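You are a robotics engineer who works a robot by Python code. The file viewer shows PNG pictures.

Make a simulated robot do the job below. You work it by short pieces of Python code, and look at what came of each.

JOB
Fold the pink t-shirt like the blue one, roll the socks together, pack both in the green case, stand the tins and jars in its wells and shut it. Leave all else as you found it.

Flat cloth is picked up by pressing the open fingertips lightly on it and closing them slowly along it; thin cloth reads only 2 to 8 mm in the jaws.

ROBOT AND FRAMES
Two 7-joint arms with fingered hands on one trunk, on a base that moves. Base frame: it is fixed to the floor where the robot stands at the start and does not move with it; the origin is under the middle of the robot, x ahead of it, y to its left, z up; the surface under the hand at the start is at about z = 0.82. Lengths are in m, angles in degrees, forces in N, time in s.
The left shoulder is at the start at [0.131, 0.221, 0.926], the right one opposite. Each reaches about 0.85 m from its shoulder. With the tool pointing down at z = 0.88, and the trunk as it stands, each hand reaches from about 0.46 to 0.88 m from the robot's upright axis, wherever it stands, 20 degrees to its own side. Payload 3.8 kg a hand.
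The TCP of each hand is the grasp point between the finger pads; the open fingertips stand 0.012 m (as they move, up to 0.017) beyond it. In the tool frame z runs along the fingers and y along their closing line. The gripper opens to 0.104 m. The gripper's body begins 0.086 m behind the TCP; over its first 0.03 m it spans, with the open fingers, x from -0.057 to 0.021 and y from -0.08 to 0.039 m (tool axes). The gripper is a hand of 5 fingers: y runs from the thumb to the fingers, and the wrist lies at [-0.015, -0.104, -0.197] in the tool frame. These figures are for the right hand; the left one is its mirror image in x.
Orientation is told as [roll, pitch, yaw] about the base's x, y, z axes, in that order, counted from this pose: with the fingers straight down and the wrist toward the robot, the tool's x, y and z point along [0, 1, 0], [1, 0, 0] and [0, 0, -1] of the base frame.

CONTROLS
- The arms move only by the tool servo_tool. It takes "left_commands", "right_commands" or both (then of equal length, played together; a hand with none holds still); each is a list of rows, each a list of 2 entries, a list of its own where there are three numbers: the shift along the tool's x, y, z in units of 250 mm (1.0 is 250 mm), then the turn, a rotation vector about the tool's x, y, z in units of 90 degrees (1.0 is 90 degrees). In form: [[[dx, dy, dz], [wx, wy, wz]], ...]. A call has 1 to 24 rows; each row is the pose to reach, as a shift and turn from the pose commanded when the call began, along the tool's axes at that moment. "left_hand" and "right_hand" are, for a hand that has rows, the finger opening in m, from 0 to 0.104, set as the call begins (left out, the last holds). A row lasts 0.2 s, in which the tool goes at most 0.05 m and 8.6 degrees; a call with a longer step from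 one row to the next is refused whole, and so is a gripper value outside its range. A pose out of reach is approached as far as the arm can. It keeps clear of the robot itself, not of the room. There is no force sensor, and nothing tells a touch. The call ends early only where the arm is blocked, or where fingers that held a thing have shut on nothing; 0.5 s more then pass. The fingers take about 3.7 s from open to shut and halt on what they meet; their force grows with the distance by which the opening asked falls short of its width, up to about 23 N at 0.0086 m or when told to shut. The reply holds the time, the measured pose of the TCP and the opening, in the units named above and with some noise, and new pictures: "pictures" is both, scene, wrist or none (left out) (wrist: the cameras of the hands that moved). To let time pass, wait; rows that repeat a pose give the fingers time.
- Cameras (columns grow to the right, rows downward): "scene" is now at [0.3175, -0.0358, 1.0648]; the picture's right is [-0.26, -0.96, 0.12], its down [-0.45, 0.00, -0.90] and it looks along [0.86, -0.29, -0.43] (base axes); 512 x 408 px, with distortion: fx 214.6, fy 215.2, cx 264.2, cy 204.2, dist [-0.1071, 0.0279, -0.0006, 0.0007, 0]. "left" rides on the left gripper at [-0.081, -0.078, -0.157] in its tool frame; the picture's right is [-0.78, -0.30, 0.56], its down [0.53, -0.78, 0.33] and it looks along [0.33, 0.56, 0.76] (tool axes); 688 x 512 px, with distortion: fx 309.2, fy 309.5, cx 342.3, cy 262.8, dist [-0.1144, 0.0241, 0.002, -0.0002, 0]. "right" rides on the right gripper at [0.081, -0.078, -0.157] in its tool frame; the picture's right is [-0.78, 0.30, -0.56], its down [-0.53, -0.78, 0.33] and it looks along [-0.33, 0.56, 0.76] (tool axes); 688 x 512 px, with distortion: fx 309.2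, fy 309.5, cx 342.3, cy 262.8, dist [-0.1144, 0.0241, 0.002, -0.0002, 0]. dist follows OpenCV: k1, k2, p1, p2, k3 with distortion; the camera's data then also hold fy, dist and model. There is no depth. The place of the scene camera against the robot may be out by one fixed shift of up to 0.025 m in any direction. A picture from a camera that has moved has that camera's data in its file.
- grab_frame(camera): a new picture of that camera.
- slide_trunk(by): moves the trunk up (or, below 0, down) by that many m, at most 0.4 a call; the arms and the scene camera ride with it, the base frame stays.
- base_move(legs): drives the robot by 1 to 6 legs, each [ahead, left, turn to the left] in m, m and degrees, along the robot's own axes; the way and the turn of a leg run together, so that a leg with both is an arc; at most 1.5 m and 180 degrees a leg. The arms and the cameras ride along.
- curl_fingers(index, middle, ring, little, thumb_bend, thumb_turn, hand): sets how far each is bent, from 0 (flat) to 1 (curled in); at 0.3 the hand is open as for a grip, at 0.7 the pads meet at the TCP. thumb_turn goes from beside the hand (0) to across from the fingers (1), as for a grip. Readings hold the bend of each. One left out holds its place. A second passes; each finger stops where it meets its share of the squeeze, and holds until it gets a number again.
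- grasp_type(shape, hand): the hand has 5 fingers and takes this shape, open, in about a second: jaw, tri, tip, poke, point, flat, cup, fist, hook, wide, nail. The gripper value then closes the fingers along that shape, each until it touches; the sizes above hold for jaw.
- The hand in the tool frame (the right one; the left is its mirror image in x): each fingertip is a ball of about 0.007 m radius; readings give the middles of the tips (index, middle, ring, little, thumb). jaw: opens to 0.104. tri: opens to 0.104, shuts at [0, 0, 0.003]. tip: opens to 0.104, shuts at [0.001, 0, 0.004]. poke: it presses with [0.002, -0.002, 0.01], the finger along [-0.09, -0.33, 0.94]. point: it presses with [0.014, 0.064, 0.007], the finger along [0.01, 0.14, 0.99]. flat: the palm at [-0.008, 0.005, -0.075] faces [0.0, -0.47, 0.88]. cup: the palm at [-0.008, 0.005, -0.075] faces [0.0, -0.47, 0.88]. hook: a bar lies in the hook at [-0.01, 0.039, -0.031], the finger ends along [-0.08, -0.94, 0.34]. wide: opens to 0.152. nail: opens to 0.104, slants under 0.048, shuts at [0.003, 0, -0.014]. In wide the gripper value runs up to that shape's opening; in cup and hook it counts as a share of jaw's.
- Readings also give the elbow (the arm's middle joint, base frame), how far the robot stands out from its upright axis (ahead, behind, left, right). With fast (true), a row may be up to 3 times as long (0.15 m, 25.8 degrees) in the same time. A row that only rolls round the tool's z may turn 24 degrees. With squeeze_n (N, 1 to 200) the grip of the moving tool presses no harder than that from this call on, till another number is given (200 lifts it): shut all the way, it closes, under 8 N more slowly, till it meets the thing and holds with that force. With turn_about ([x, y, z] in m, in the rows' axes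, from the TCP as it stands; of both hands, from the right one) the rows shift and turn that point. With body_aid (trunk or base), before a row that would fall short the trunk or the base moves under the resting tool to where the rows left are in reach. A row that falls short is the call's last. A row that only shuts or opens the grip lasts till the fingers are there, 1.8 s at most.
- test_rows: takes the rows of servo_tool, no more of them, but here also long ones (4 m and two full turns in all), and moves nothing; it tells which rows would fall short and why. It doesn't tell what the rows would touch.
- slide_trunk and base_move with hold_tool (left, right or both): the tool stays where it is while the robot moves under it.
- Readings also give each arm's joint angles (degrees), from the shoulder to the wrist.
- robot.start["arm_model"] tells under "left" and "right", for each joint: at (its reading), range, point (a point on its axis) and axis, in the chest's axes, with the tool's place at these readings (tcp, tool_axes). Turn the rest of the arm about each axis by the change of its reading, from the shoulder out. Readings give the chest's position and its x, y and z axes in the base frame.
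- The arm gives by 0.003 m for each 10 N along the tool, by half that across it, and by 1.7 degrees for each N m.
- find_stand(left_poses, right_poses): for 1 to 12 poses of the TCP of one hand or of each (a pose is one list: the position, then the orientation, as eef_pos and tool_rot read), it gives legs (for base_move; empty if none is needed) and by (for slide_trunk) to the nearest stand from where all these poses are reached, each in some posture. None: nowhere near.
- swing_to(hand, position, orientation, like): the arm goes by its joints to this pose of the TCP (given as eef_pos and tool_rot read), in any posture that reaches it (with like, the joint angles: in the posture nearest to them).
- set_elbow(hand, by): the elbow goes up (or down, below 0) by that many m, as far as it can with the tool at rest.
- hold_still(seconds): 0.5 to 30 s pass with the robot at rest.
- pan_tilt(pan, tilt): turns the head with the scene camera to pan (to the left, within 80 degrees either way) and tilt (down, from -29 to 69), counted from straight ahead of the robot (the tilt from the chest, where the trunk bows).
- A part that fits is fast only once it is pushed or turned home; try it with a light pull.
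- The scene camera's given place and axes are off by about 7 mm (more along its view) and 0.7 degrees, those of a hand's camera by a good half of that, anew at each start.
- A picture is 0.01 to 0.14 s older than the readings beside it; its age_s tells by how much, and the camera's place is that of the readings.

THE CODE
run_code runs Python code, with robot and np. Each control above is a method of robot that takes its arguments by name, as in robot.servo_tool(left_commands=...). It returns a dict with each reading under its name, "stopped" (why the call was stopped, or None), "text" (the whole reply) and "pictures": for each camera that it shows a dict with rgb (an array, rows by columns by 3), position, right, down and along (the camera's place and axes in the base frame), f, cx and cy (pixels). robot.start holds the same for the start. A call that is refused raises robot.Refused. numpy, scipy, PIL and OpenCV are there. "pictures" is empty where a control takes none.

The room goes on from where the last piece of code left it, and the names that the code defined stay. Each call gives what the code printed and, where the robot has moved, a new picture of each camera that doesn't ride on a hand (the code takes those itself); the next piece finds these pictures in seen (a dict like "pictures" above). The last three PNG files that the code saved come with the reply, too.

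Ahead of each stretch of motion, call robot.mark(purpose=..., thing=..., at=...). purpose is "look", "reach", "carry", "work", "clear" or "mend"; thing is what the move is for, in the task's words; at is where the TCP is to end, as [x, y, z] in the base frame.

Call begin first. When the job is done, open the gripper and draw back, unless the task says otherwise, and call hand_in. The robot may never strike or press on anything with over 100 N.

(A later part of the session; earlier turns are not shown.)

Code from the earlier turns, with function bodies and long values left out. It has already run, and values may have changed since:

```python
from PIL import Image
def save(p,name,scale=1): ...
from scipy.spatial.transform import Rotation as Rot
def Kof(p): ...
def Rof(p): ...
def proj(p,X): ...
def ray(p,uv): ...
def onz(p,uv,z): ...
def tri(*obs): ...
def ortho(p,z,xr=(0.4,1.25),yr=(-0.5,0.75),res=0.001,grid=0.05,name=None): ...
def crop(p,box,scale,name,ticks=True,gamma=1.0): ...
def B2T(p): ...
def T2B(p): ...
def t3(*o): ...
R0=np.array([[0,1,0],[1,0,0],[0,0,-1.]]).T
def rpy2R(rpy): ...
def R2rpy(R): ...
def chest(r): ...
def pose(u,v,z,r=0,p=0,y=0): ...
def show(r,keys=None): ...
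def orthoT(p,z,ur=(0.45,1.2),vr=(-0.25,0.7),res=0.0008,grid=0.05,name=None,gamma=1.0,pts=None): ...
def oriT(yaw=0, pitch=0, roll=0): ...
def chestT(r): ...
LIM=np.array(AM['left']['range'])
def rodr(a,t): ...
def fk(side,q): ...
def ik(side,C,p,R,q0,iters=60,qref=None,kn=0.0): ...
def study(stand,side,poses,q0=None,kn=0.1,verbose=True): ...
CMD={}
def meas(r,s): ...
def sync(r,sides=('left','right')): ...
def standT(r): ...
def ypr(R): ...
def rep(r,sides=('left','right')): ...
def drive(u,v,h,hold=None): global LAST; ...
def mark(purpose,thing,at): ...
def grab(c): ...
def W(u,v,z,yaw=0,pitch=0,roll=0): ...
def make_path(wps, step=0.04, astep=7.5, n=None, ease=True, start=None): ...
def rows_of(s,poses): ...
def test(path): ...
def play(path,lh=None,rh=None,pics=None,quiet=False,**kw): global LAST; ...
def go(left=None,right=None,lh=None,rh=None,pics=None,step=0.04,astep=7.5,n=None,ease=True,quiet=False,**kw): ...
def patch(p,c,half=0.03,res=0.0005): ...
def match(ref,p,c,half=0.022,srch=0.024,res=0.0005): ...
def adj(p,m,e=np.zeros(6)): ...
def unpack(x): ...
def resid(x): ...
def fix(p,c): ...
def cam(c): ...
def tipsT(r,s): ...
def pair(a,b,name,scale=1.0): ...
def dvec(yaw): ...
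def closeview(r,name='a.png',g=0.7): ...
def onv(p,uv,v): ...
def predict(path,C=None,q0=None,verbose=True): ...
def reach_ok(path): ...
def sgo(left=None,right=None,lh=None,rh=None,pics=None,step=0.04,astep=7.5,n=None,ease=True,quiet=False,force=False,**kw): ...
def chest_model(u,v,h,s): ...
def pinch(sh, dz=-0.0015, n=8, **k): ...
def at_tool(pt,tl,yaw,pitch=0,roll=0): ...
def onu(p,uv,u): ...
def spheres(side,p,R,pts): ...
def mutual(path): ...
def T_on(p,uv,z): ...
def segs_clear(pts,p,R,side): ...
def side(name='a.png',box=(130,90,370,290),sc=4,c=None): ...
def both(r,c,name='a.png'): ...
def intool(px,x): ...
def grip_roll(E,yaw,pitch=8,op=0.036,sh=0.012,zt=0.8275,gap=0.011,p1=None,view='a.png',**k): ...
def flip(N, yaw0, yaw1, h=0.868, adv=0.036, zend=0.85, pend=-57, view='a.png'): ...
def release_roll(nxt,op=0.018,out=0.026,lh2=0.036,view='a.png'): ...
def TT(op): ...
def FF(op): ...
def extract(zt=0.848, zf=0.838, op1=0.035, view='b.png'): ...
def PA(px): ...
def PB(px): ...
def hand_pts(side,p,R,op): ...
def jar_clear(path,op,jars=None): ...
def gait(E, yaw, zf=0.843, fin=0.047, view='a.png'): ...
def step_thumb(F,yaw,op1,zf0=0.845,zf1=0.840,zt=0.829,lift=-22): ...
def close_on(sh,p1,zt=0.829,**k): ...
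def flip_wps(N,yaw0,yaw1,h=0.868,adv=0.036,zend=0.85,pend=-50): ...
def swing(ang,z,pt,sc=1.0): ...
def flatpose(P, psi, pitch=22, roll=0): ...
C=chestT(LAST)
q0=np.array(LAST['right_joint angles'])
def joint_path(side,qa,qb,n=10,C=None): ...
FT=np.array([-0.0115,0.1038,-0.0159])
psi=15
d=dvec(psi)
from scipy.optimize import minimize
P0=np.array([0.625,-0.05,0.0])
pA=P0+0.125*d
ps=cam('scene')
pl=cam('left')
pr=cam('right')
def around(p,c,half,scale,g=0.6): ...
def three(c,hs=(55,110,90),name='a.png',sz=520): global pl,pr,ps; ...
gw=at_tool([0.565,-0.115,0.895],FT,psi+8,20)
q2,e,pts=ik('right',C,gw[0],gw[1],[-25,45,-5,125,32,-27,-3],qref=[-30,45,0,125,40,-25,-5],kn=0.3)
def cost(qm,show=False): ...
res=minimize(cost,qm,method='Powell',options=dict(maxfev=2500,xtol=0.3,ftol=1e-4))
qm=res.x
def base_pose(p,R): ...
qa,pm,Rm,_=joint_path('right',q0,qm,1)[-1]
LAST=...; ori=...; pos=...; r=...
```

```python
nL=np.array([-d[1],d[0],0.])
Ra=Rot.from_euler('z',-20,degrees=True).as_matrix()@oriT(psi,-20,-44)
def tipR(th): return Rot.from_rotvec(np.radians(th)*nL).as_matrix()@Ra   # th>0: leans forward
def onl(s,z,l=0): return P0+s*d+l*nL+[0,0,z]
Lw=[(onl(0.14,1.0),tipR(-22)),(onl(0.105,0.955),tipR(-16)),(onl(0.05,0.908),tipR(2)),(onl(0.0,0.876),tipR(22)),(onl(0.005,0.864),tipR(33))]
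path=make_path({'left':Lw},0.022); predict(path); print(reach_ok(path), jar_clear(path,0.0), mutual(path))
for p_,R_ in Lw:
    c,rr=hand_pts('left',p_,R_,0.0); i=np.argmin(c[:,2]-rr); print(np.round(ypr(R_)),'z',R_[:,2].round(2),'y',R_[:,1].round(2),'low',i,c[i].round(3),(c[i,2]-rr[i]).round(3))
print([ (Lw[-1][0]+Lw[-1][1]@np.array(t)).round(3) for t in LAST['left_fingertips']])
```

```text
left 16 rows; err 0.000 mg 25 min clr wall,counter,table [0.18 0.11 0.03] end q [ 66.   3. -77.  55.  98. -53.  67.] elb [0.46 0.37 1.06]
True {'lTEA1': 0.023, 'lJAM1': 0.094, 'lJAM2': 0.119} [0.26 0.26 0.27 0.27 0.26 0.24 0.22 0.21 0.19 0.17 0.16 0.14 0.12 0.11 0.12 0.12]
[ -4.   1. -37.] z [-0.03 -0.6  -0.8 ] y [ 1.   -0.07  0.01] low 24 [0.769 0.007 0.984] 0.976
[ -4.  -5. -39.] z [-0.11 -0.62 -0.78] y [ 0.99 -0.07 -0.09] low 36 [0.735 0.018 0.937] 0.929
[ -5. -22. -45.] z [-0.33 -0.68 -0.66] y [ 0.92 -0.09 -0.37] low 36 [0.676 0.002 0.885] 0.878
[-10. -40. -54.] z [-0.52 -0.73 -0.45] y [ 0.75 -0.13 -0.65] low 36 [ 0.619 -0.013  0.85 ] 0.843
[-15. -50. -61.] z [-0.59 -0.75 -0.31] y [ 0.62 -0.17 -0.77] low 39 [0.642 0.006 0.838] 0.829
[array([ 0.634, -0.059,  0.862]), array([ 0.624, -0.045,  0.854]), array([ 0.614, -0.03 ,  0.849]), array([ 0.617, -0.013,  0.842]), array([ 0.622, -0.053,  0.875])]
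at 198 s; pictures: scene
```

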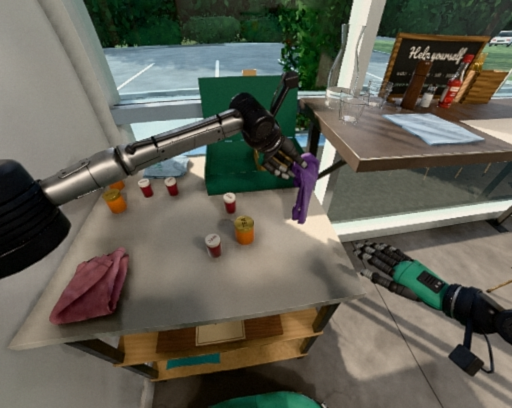

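```python
Lw=[(onl(0.14,1.0),tipR(-22)),(onl(0.105,0.955),tipR(-16)),(onl(0.05,0.908),oriT(-2,-20,-43)),(onl(0.0,0.876),oriT(3,-38,-42)),(onl(0.0,0.862),oriT(8,-50,-40))]
path=make_path({'left':Lw},0.022); print(jar_clear(path,0.0))
c,rr=hand_pts('left',*Lw[-1],0.0); print((c[:,2]-rr).min())
mark('work','socks',Lw[-1][0])
r=sgo(left=Lw,step=0.022,pics='wrist')
three((0.65,-0.04,0.84),hs=(50,130,70))
```

```text
{'lTEA1': 0.047, 'lJAM1': 0.132, 'lJAM2': 0.121}
0.8368969490145199
left 16 rows; err 0.000 mg 25 min clr wall,counter,table [0.18 0.11 0.05] end q [ 71.   3. -83.  62.  83. -57.  92.] elb [0.47 0.37 1.08]
t 201.2 stopped None stand [ 0.155  0.174 -2.7  ] trunk [-0.272, 0.184]
  left p [ 0.6246 -0.0497  0.8625] ypr [  8.  -49.8 -39.9] dev [-0.4  0.3  0.5] gap 0.0 q [70.8, 2.7, -82.4, 62.3, 82.9, -57.4, 92.2] elb [0.47 0.37 1.08]
at 201 s; pictures: scene, a.png
```

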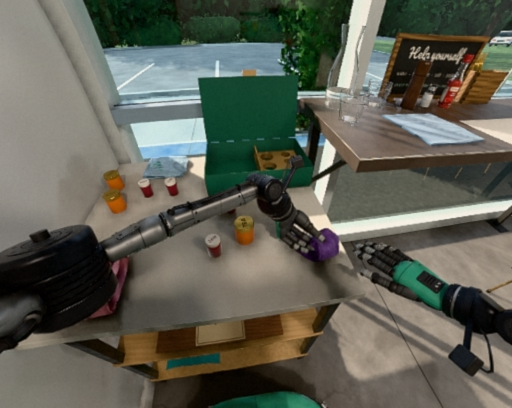

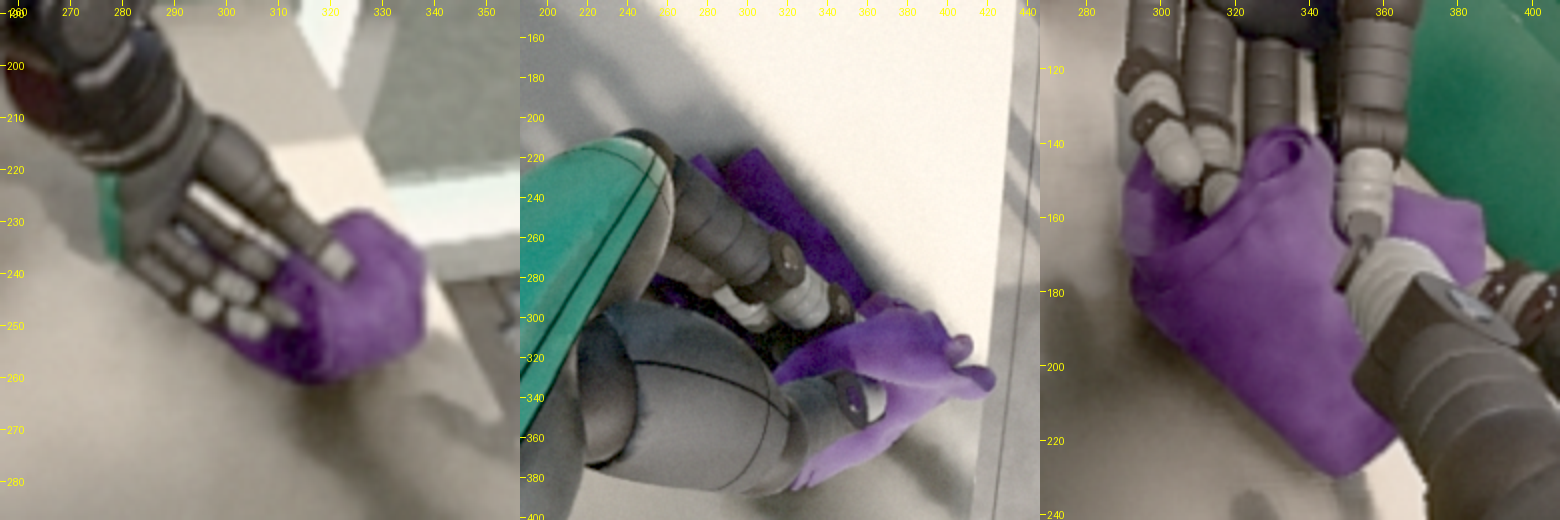

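```python
rep(LAST)
ps=cam('scene'); pl=cam('left'); pr=cam('right')
kr=dict(ur=(0.53,0.76),vr=(-0.14,0.09),res=0.0004,gamma=0.6,grid=0.025)
Image.fromarray(np.hstack([orthoT(pl,0.826,**kr),orthoT(ps,0.83,**kr)])).save('a.png')
print(T_on(pl,(304,217),0.825),T_on(pl,(355,288),0.825),T_on(pl,(275,220),0.828))
print(T_on(pr,(292,178),0.828),T_on(pr,(348,229),0.828),T_on(ps,(317,261),0.826))
print(t3((pr,(348,229)),(ps,(337,252))), t3((pr,(385,157)),(ps,(325,228))), t3((pr,(333,137)),(pl,(315,330))))
```

```text
t 201.2 stopped None stand [ 0.155  0.174 -2.7  ] trunk [-0.272, 0.184]
  left p [ 0.6246 -0.0497  0.8625] ypr [  8.  -49.8 -39.9] dev [-0.4  0.3  0.5] gap 0.0 q [70.8, 2.7, -82.4, 62.3, 82.9, -57.4, 92.2] elb [0.47 0.37 1.08]
  right p [ 0.4758 -0.14    0.8452] ypr [23.1 20.   0.3] dev [-0.   0.1  0.1] gap 0.0958 q [-52.9, 42.2, 28.9, 132.6, 74.6, -27.8, -32.9] elb [ 0.01 -0.25  1.07]
[ 0.6852 -0.0341  0.825 ] [ 0.6322 -0.0709  0.825 ] [ 0.684  -0.0146  0.828 ]
[ 0.5836 -0.024   0.828 ] [ 0.5945 -0.0967  0.828 ] [ 0.5853 -0.0461  0.826 ]
(array([ 0.5932, -0.1006,  0.8328]), [0.0052, 0.0052]) (array([ 0.6328, -0.071 ,  0.8946]), [0.0013, 0.0013]) (array([ 0.6236, -0.0251,  0.8737]), [0.0062, 0.0062])
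at 201 s; pictures: a.png
```

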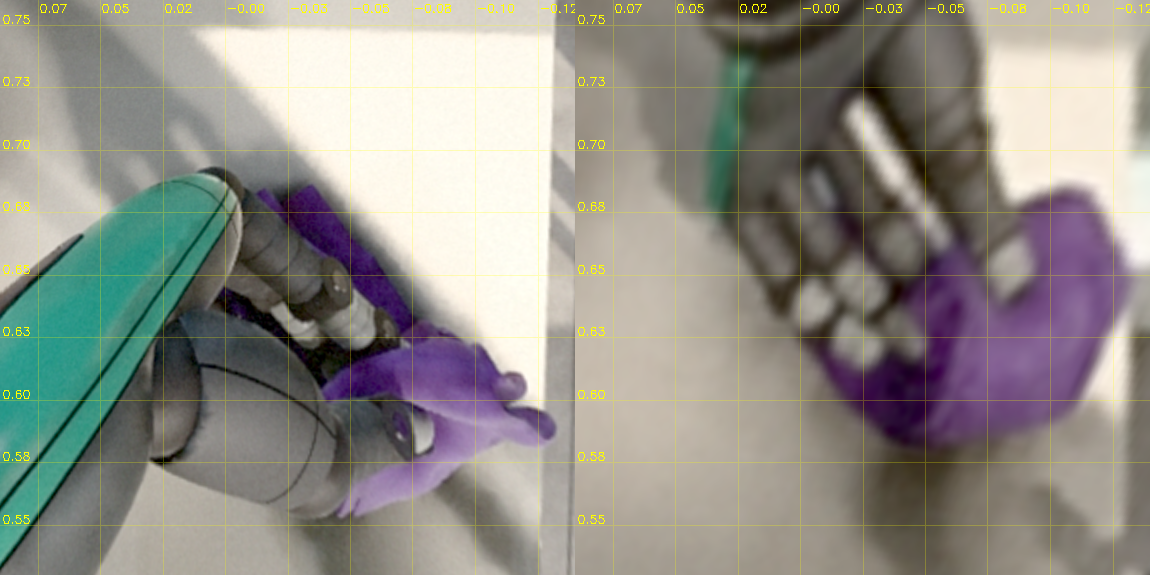

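```python
psi=31; d=dvec(psi); nL=np.array([-d[1],d[0],0.]); P0=np.array([0.602,-0.068,0.0])
Rw=[at_tool(onl(-0.018,0.872,-0.006),FT,psi-2,22),at_tool(onl(0.0,0.856),FT,psi,24)]
mark('reach','socks',Rw[-1][0])
r=sgo(right=Rw,step=0.018,pics='wrist')
print(tipsT(r,'right').round(3)); print(tipsT(r,'left').round(3))
three((0.62,-0.055,0.85),hs=(45,120,70))
```

```text
right 6 rows; err 0.000 mg 12 min clr wall,counter,table [0.64 0.15 0.01] end q [-36.  49.   9. 120.  86. -21. -49.] elb [ 0.07 -0.27  1.04]
t 202.9 stopped None stand [ 0.155  0.174 -2.7  ] trunk [-0.272, 0.184]
  right p [ 0.5203 -0.1044  0.7997] ypr [31.  23.8 -0.3] dev [-0.1 -0.7  0.4] gap 0.0958 q [-36.1, 49.4, 9.1, 120.1, 85.0, -21.3, -47.8] elb [ 0.07 -0.27  1.04]
[[ 0.581 -0.054  0.861]
 [ 0.603 -0.068  0.861]
 [ 0.605 -0.091  0.862]
 [ 0.596 -0.123  0.864]
 [ 0.527 -0.053  0.865]]
[[ 0.631 -0.058  0.858]
 [ 0.619 -0.044  0.853]
 [ 0.608 -0.03   0.852]
 [ 0.608 -0.011  0.849]
 [ 0.617 -0.055  0.871]]
at 203 s; pictures: scene, a.png
```

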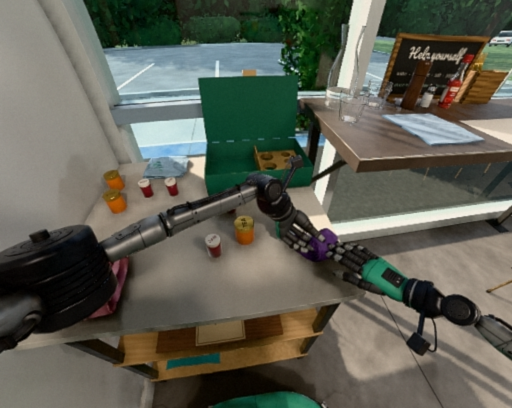

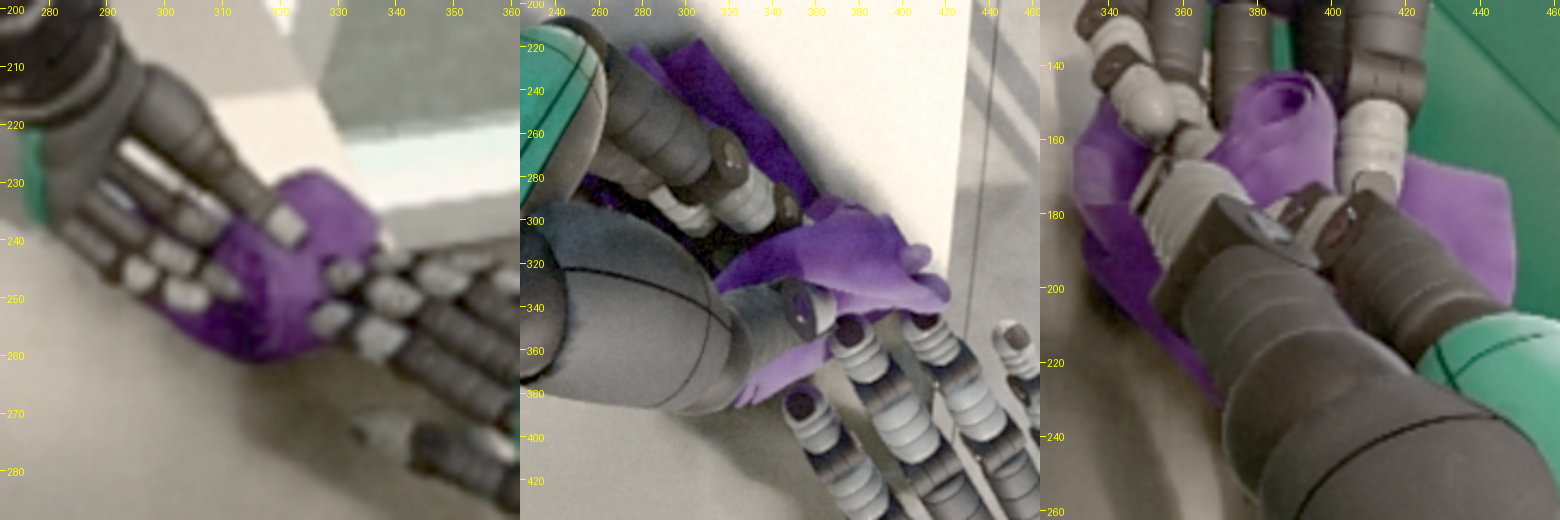

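```python
FT=np.array(LAST['right_fingertips'][1]); print(FT)
pL=CMD['left'][0]
L1=[(pL+0.019*d+[0,0,-0.004],oriT(14,-56,-33))]
R1_=[at_tool(onl(0.018,0.862,0.003),FT,psi,25)]
path=make_path({'left':L1,'right':R1_},n=3); print(jar_clear({'left':path['left']},0.02))
c,rr=hand_pts('left',*L1[0],0.02); print((c[:,2]-rr).min())
mark('work','socks',L1[0][0])
r=sgo(left=L1,right=R1_,n=3,pics='wrist',quiet=True)
print(tipsT(r,'right').round(3)); print(tipsT(r,'left').round(3))
three((0.63,-0.05,0.85),hs=(45,120,80))
```

```text
[-0.0112  0.1067 -0.0197]
{'lTEA1': 0.034, 'lJAM1': 0.128, 'lJAM2': 0.135}
0.8277687688302807
[[ 0.594 -0.043  0.863]
 [ 0.614 -0.056  0.863]
 [ 0.618 -0.08   0.863]
 [ 0.609 -0.112  0.865]
 [ 0.54  -0.042  0.865]]
[[ 0.646 -0.048  0.853]
 [ 0.634 -0.034  0.85 ]
 [ 0.622 -0.02   0.851]
 [ 0.622 -0.001  0.849]
 [ 0.634 -0.046  0.867]]
at 204 s; pictures: scene, a.png
```

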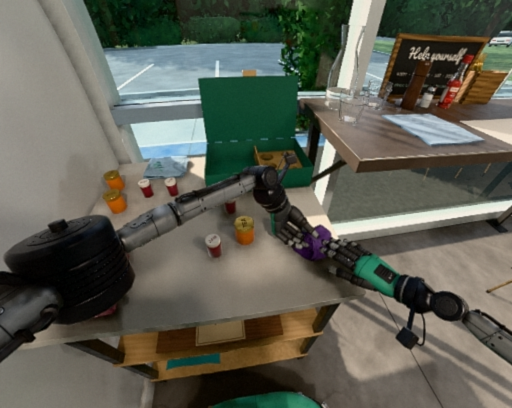

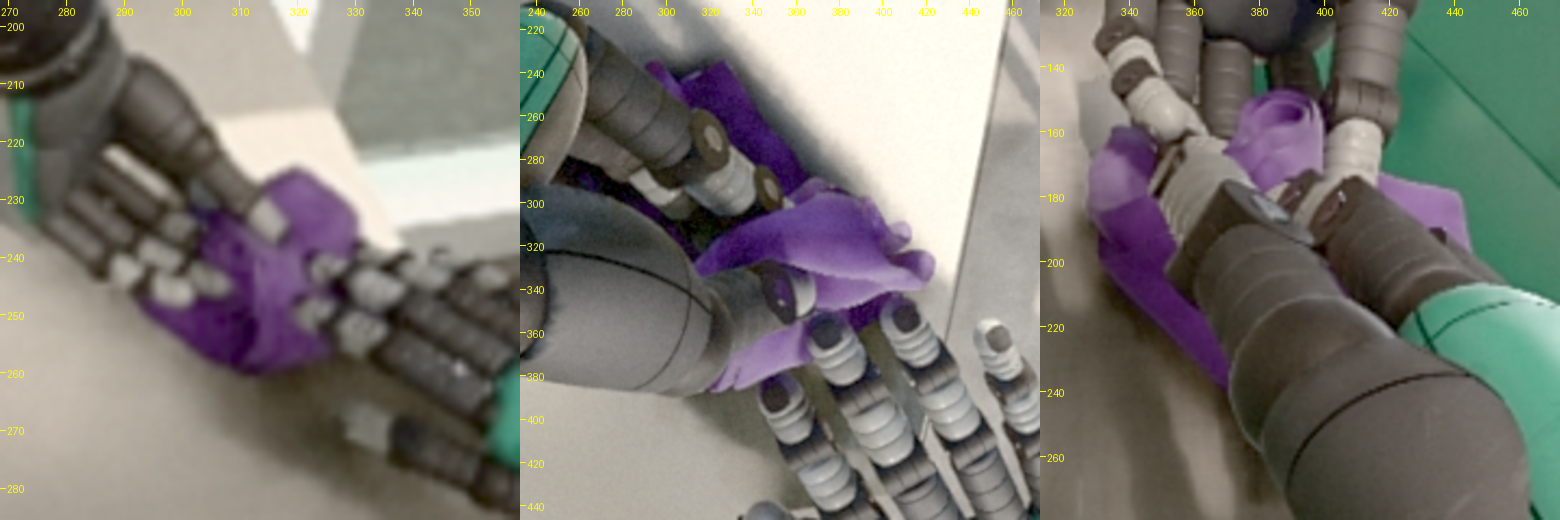

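```python
pL,RL=CMD['left']; zt=RL[:,2]
Lw1=[(pL-0.004*zt+[0,0,0.006],oriT(14,-50,-31))]
Lw2=[(pL-0.028*zt+[0,0,0.014],oriT(14,-45,-29)),(pL-0.04*zt+[0,0,0.06],oriT(8,-30,-20)),W(0.66,0.03,0.975,-5,-15,-15)]
print(jar_clear(make_path({'left':Lw1+Lw2},0.02),0.024))
mark('clear','socks',Lw2[-1][0])
r=sgo(left=Lw1,lh=0.022,n=4,ease=False,quiet=True)
r=sgo(left=Lw2,step=0.025,pics='wrist')
three((0.63,-0.05,0.84),hs=(45,90,80))
```

```text
{'lTEA1': 0.025, 'lJAM1': 0.127, 'lJAM2': 0.121}
left 8 rows; err 0.000 mg 23 min clr wall,counter,table [0.18 0.12 0.07] end q [ 95.  11. -92.  82.  72. -69.  79.] elb [0.49 0.41 1.19]
t 207.7 stopped None stand [ 0.155  0.174 -2.7  ] trunk [-0.272, 0.184]
  left p [0.6599 0.0308 0.975 ] ypr [ -5.2 -14.9 -15.1] dev [-0.1  0.8  0. ] gap 0.0237 q [94.8, 11.2, -91.9, 82.6, 72.1, -68.7, 79.4] elb [0.49 0.41 1.19]
at 208 s; pictures: scene, a.png
```

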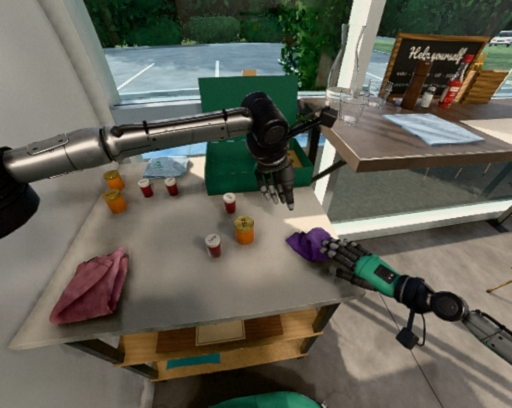

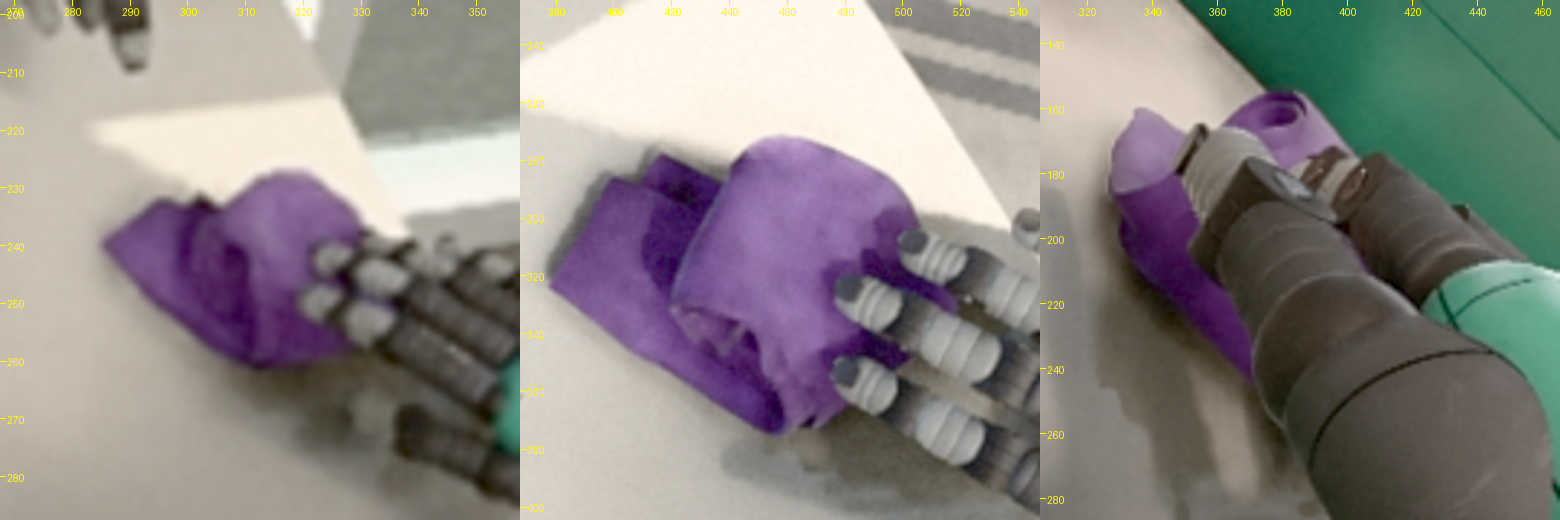

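```python
kr=dict(ur=(0.53,0.76),vr=(-0.14,0.09),res=0.0004,gamma=0.6,grid=0.025)
Image.fromarray(np.hstack([orthoT(pl,0.826,**kr),orthoT(pl,0.858,**kr)])).save('a.png')
print('cuff',T_on(pl,(379,323),0.826),T_on(pl,(400,286),0.828),T_on(pl,(415,278),0.824))
print('core left-front',t3((pl,(421,333)),(ps,(305,235))), t3((pl,(421,333)),(pr,(383,157))))
print('core right-front',t3((pl,(457,272)),(ps,(317,227))))
print('rear left',T_on(pl,(457,374),0.83), 'rear right',T_on(pl,(518,333),0.83))
crop(pl,(365,255,545,395),5,'l.png',gamma=0.7)
```

```text
cuff [0.6639 0.0239 0.826 ] [ 0.6871 -0.0155  0.828 ] [ 0.6873 -0.034   0.824 ]
core left-front (array([ 0.63  , -0.0135,  0.8866]), [0.0053, 0.0053]) (array([ 0.634 , -0.0125,  0.8673]), [0.0037, 0.0037])
core right-front (array([ 0.6648, -0.0678,  0.8649]), [0.0007, 0.0007])
rear left [ 0.5822 -0.02    0.83  ] rear right [ 0.5876 -0.0922  0.83  ]
at 208 s; pictures: a.png, l.png
```

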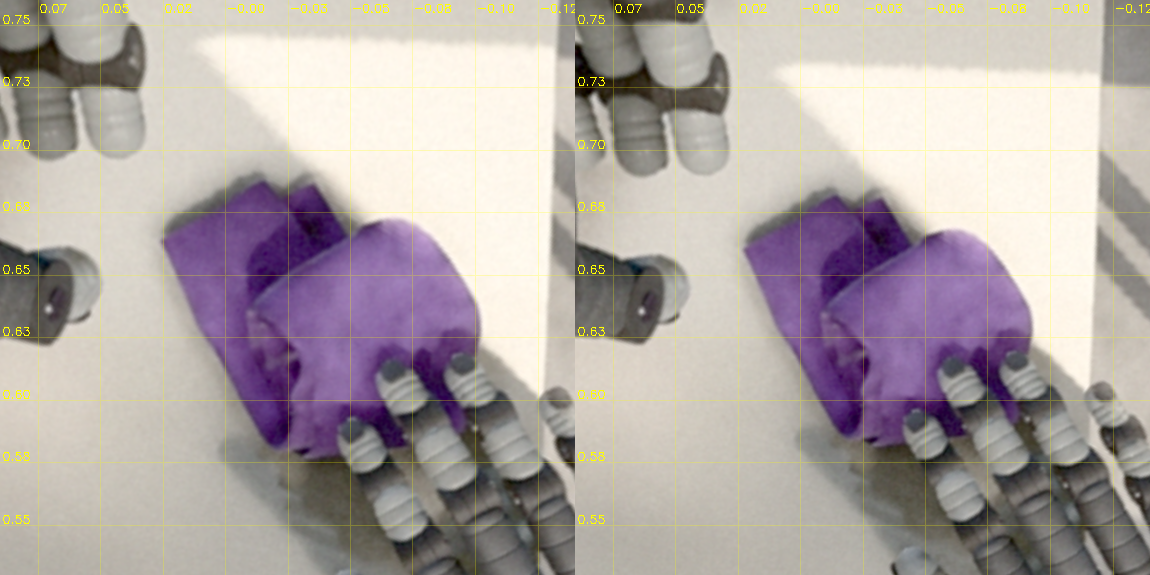

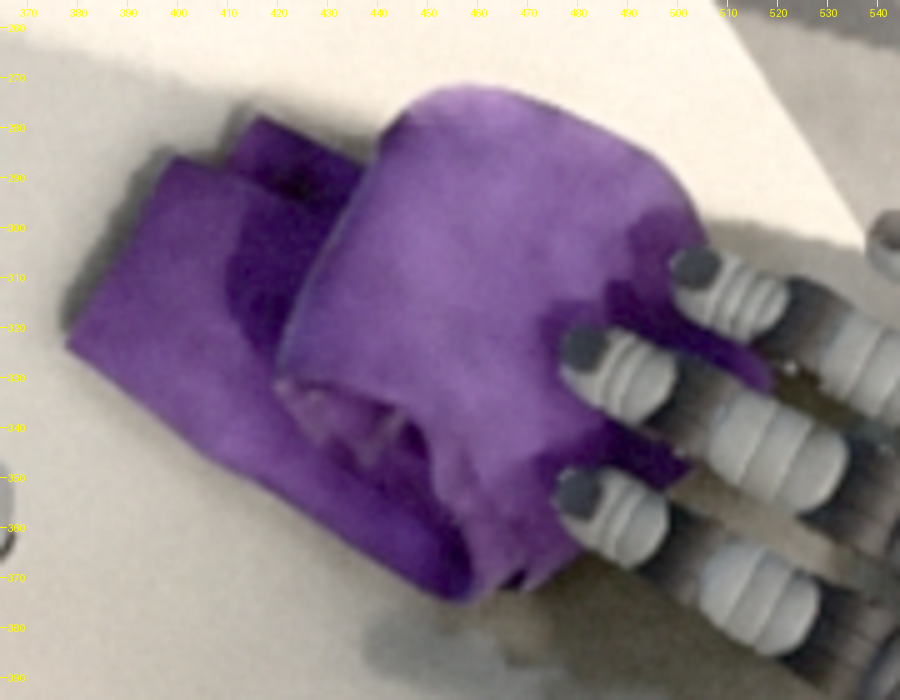

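```python
Rw=[at_tool(onl(0.04,0.866,0.004),FT,psi,25),at_tool(onl(0.07,0.851,0.007),FT,psi+1,25),at_tool(onl(0.125,0.848,0.012),FT,psi+2,25)]
path=make_path({'right':Rw},0.014); print(mutual(path).min())
mark('work','socks',Rw[-1][0])
r=sgo(right=Rw,step=0.014,pics='wrist')
print(tipsT(r,'right').round(3))
three((0.66,-0.03,0.84),hs=(45,90,80))
```

```text
0.11
right 9 rows; err 0.000 mg 25 min clr wall,counter,table [ 0.64  0.12 -0.  ] end q [ -3.  39. -13. 106.  64. -29. -33.] elb [ 0.17 -0.22  0.96]
t 209.9 stopped None stand [ 0.155  0.174 -2.7  ] trunk [-0.272, 0.184]
  right p [ 0.6236 -0.0335  0.7845] ypr [33.1 24.8 -0.2] dev [ 0.8 -1.4 -0.6] gap 0.0958 q [-3.3, 38.9, -13.2, 106.2, 63.8, -28.8, -33.4] elb [ 0.17 -0.22  0.96]
[[ 0.681  0.018  0.847]
 [ 0.702  0.006  0.847]
 [ 0.707 -0.018  0.848]
 [ 0.699 -0.05   0.85 ]
 [ 0.627  0.017  0.85 ]]
at 210 s; pictures: scene, a.png
```

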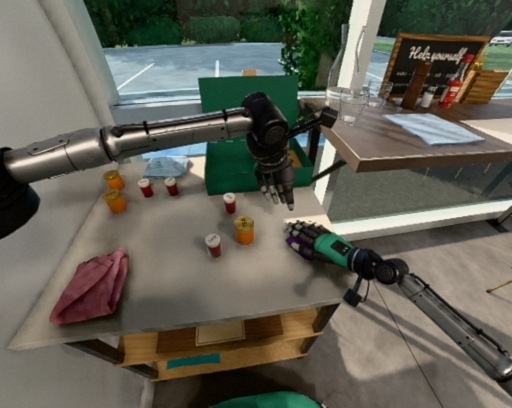

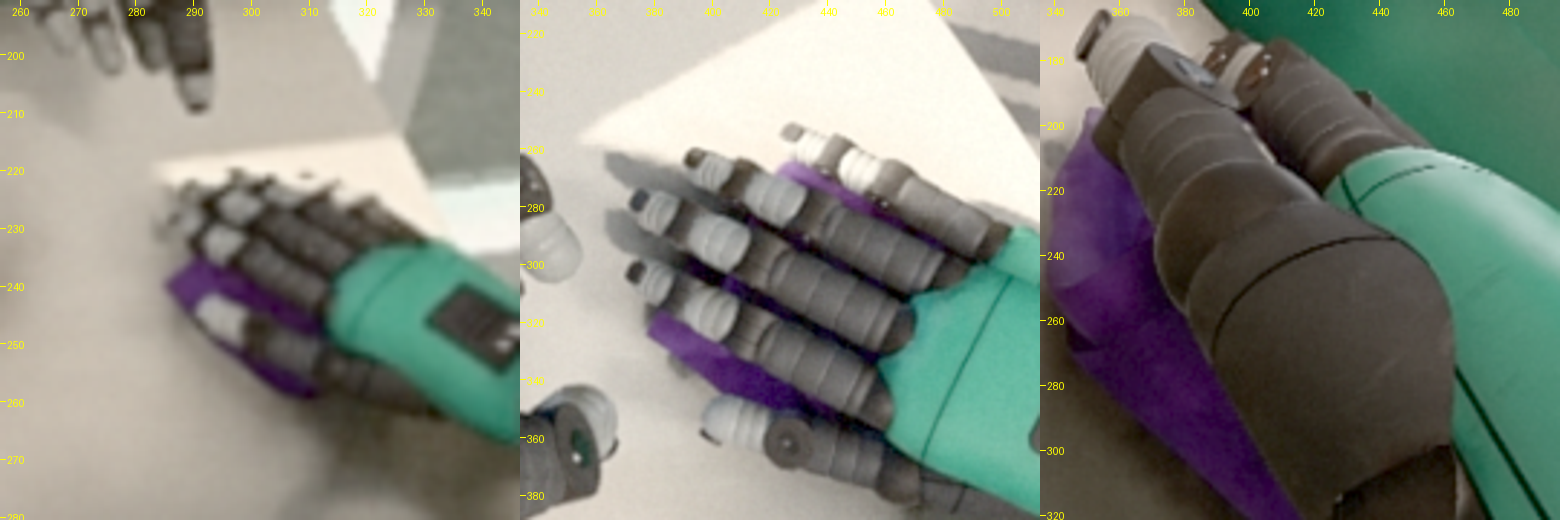

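```python
Image.fromarray(np.hstack([orthoT(pl,0.83,**kr),orthoT(ps,0.83,**kr)])).save('a.png')
crop(pr,(320,160,480,400),4,'r.png',gamma=0.5)
print(T_on(ps,(308,260),0.826),T_on(pr,(345,268),0.826),T_on(pr,(410,320),0.826))
```

```text
[ 0.5927 -0.024   0.826 ] [ 0.5888 -0.0208  0.826 ] [ 0.6061 -0.0603  0.826 ]
at 210 s; pictures: a.png, r.png
```

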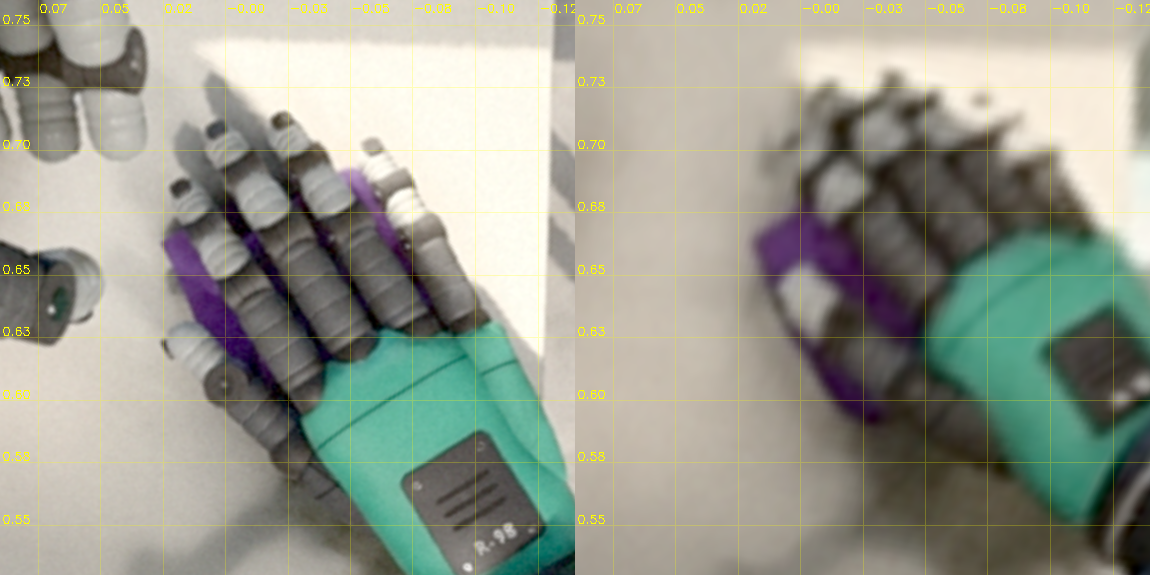

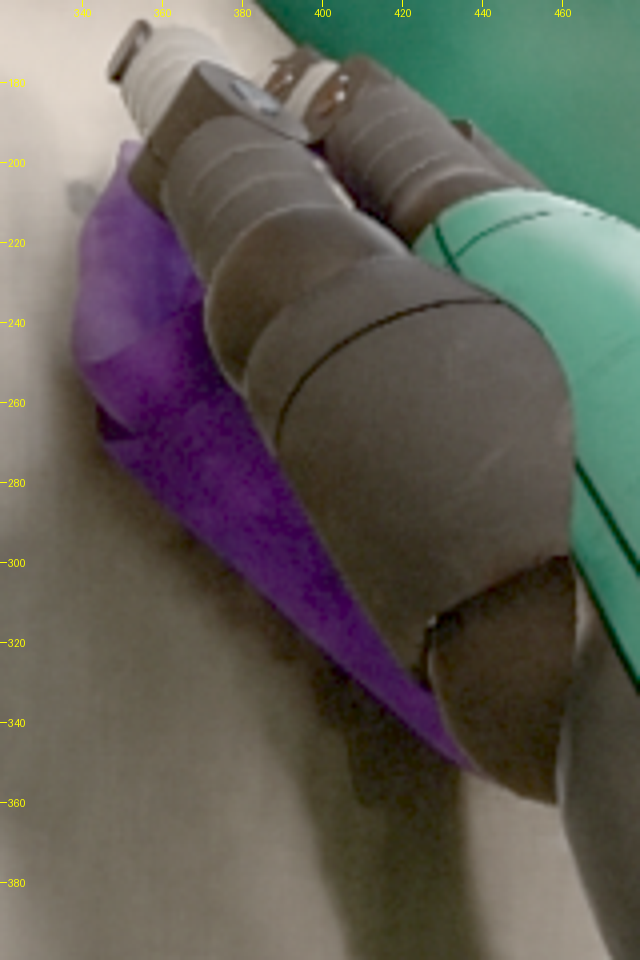

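```python
Rw=[at_tool(onl(0.115,0.875,0.012),FT,psi+2,22),at_tool(onl(0.06,0.892,0.008),FT,psi+1,16),at_tool(onl(0.02,0.882,0.004),FT,psi,12)]
mark('reach','socks',Rw[-1][0])
r=sgo(right=Rw,step=0.025,pics='wrist')
three((0.65,-0.035,0.84),hs=(45,90,80))
Image.fromarray(np.hstack([orthoT(pl,0.826,**kr),orthoT(pl,0.85,**kr)])).save('b.png')
```

```text
right 7 rows; err 0.000 mg 15 min clr wall,counter,table [0.64 0.1  0.01] end q [-28.  50.  12. 128.  61. -43. -17.] elb [ 0.09 -0.27  1.03]
t 211.6 stopped None stand [ 0.155  0.174 -2.7  ] trunk [-0.272, 0.184]
  right p [ 0.5257 -0.0969  0.8401] ypr [31.1 12.  -0. ] dev [ 0.3 -0.6 -0.4] gap 0.0958 q [-28.1, 49.4, 11.8, 128.3, 60.8, -43.4, -18.1] elb [ 0.09 -0.27  1.03]
at 212 s; pictures: scene, a.png, b.png
```

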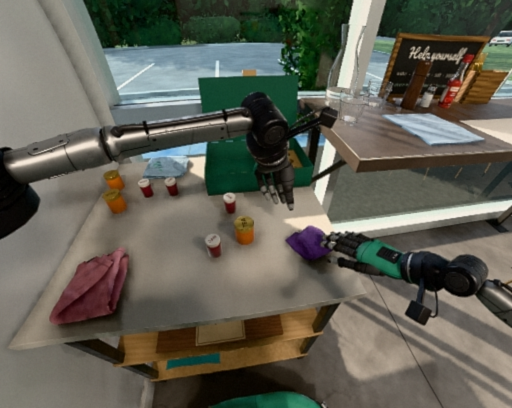

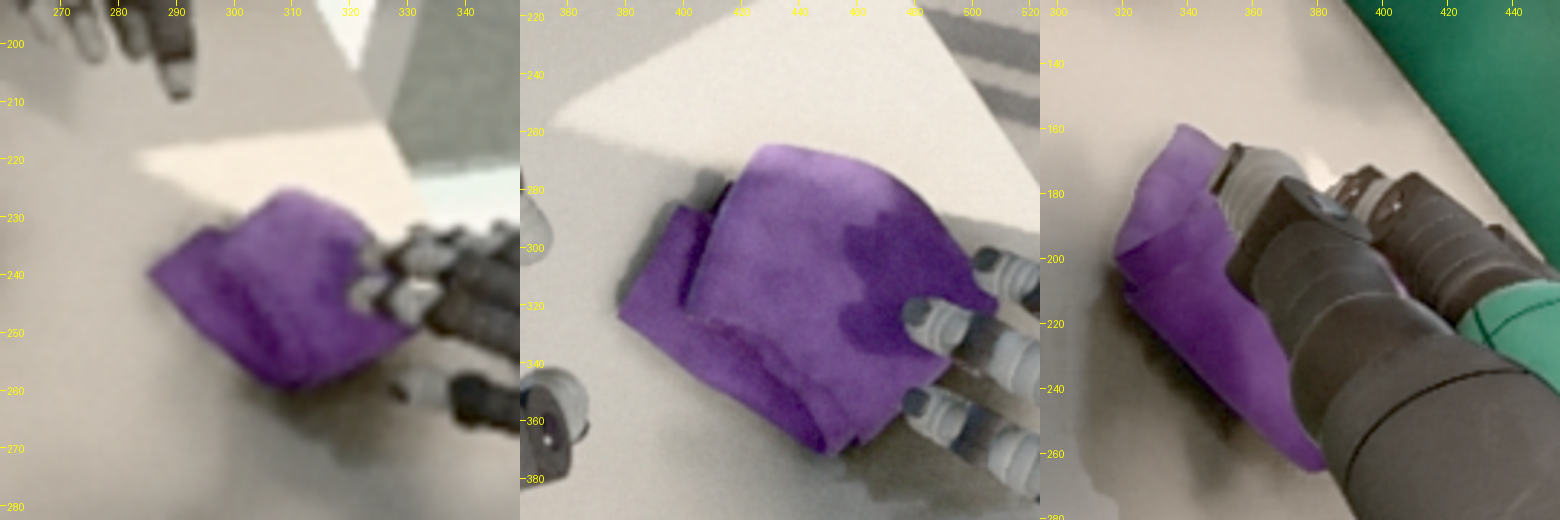

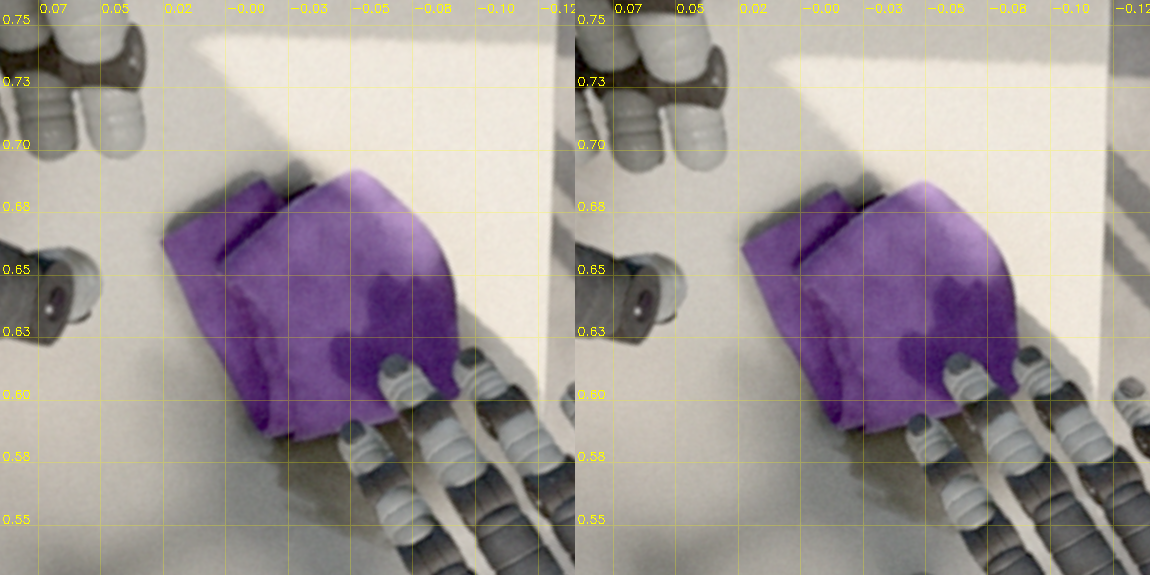

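```python
psi=29; d=dvec(psi); nL=np.array([-d[1],d[0],0.]); P0=np.array([0.618,-0.047,0.0])
Rw=[at_tool(onl(0.002,0.852),FT,psi,12),at_tool(onl(0.012,0.842),FT,psi,12),at_tool(onl(0.085,0.843,0.004),FT,psi+2,12)]
mark('work','socks',Rw[-1][0])
r=sgo(right=Rw,step=0.012,pics='wrist')
print(tipsT(r,'right').round(3))
three((0.66,-0.025,0.84),hs=(45,90,80))
Image.fromarray(np.hstack([orthoT(pl,0.826,**kr),orthoT(ps,0.83,**kr)])).save('b.png')
```

```text
right 11 rows; err 0.000 mg 15 min clr wall,counter,table [0.64 0.1  0.02] end q [ -3.  40. -10. 115.  48. -47. -14.] elb [ 0.17 -0.23  0.97]
t 214.2 stopped None stand [ 0.155  0.174 -2.7  ] trunk [-0.272, 0.184]
  right p [ 0.5989 -0.045   0.8014] ypr [30.8 12.1 -0.2] dev [ 0.2 -0.7 -0.1] gap 0.0958 q [-2.9, 40.0, -10.5, 114.7, 47.3, -46.8, -13.9] elb [ 0.17 -0.23  0.97]
[[ 0.669  0.011  0.846]
 [ 0.689 -0.004  0.843]
 [ 0.693 -0.026  0.846]
 [ 0.684 -0.058  0.853]
 [ 0.616  0.013  0.859]]
at 214 s; pictures: scene, a.png, b.png
```

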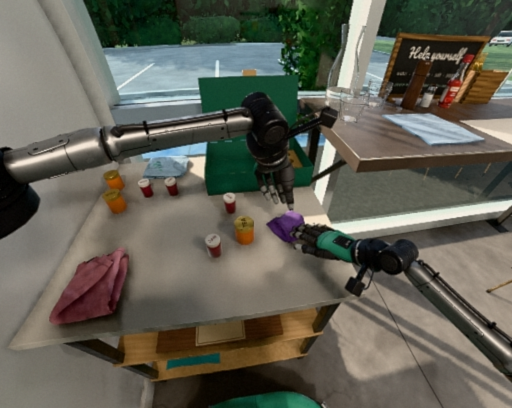

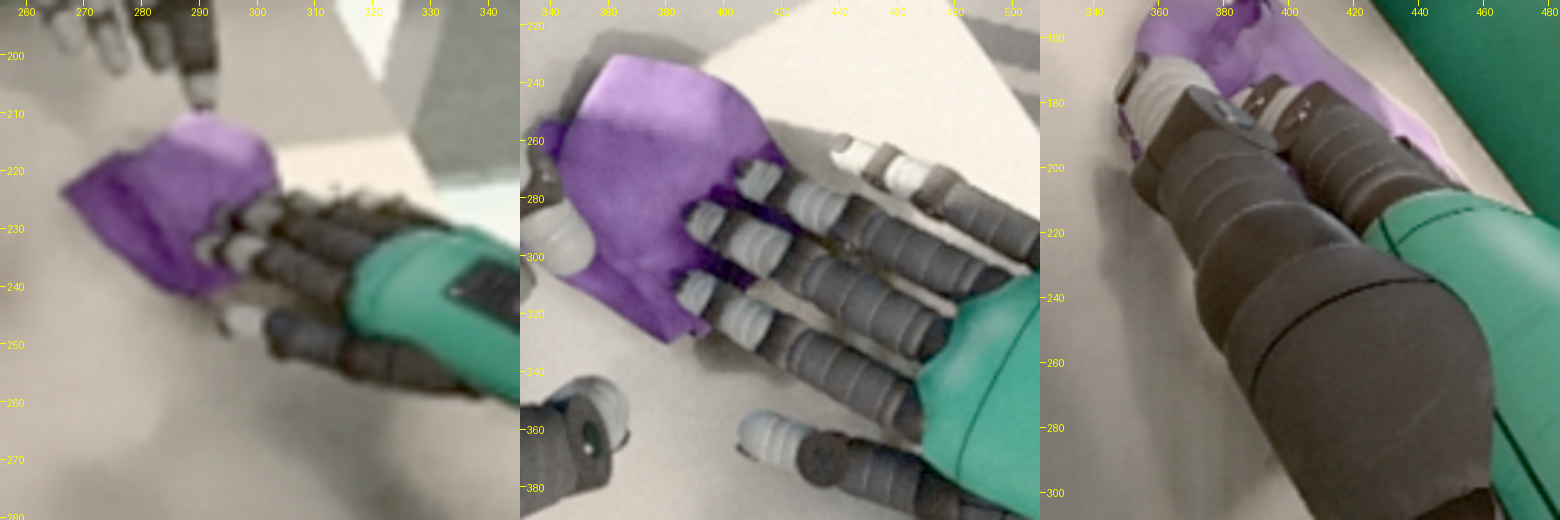

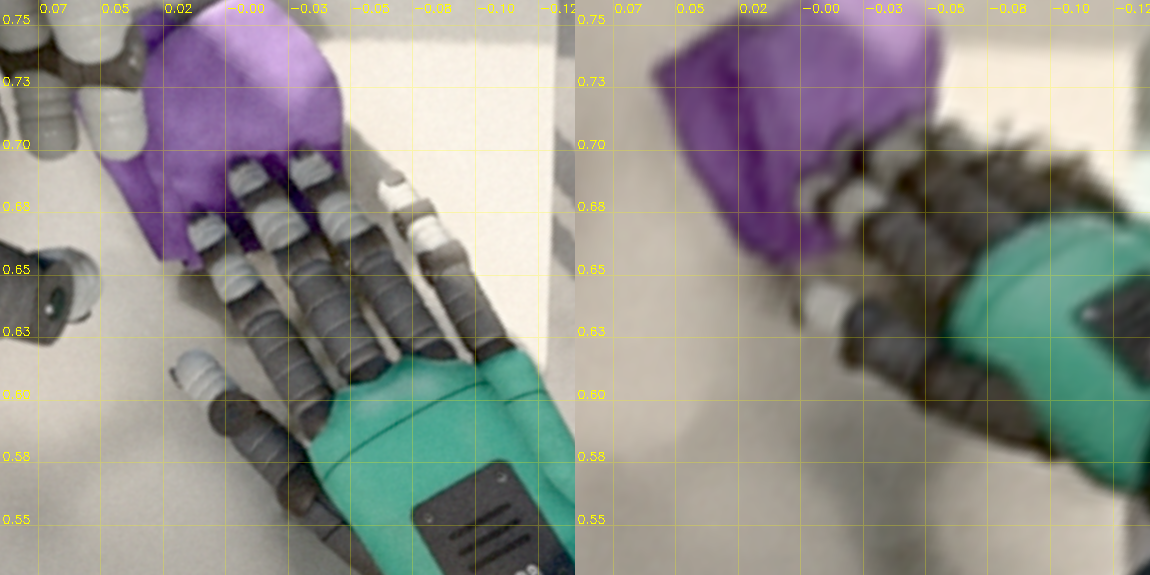

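```python
crop(pr,(330,110,470,230),6,'r.png',gamma=0.6)
crop(ps,(255,200,315,250),12,'s.png',gamma=0.5)
```

```text
at 214 s; pictures: r.png, s.png
```

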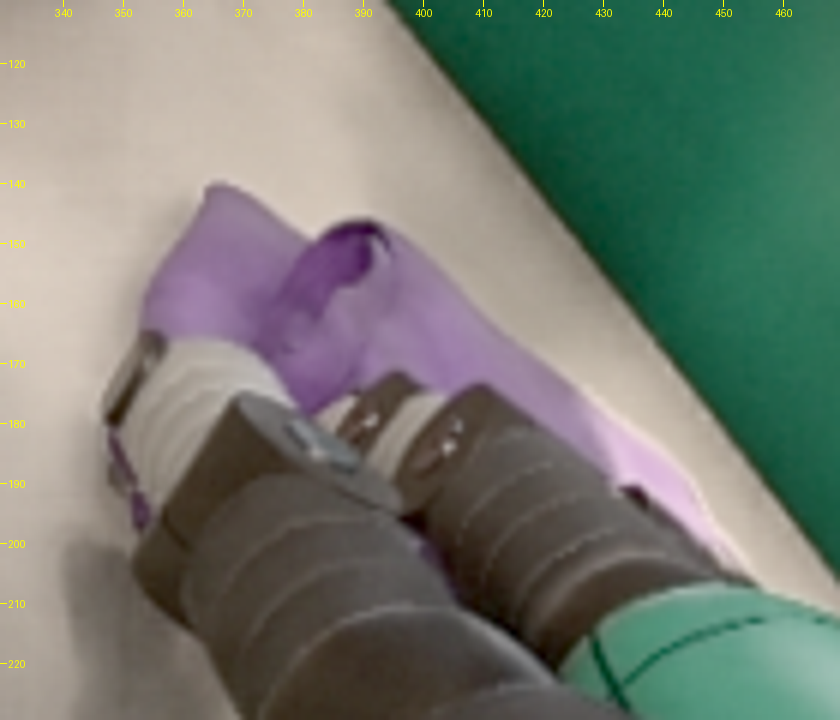

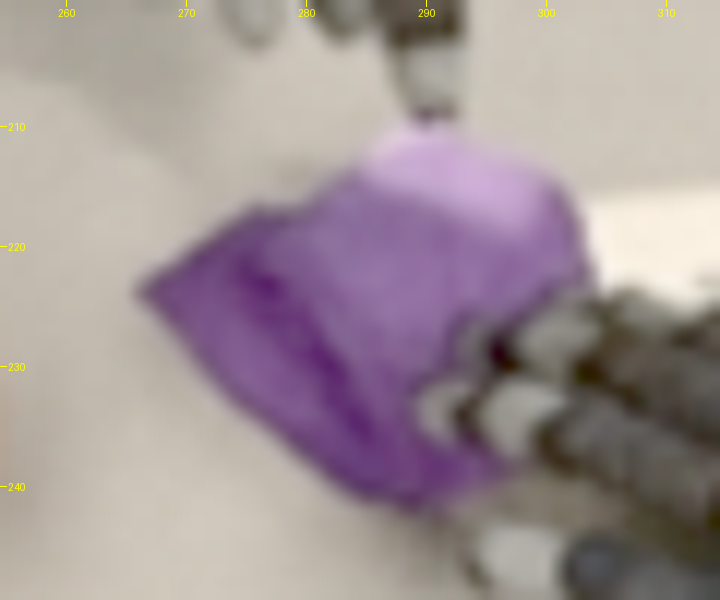

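```python
ks=dict(ur=(0.48,0.74),vr=(0.37,0.63),res=0.0005,gamma=0.7,grid=0.025)
ims=[orthoT(ps,0.835,**ks)]
for nm in ['Lw1','Rw1','Sw1']:
    ims.append(orthoT(globals()[nm],0.835,**ks))
Image.fromarray(np.vstack([np.hstack(ims[:2]),np.hstack(ims[2:])])).save('a.png')
for tgt in [W(0.58,0.46,1.0,10,-5),W(0.60,0.45,1.0,45,0),W(0.60,0.48,0.98,90,0)]:
    path=make_path({'left':[tgt]},0.045); predict(path)
```

```text
Traceback (most recent call last):
  File "code111", line 5, in <module>
    ims.append(orthoT(globals()[nm],0.835,**ks))
               ~~~~~~^^^^^^^^^^^^^^^^^^^^^^^^^^
  File "code8", line 5, in orthoT
    uv=proj(p,T2B(np.stack([U,V,np.full_like(U,z)],-1))).astype(np.float32)
       ~~~~^^^^^^^^^^^^^^^^^^^^^^^^^^^^^^^^^^^^^^^^^^^^^
  File "code2", line 8, in proj
    c=(X-p['position'])@Rof(p).T
         ~^^^^^^^^^^^^
TypeError: list indices must be integers or slices, not str
at 214 s; pictures: none, as the robot has not moved
```

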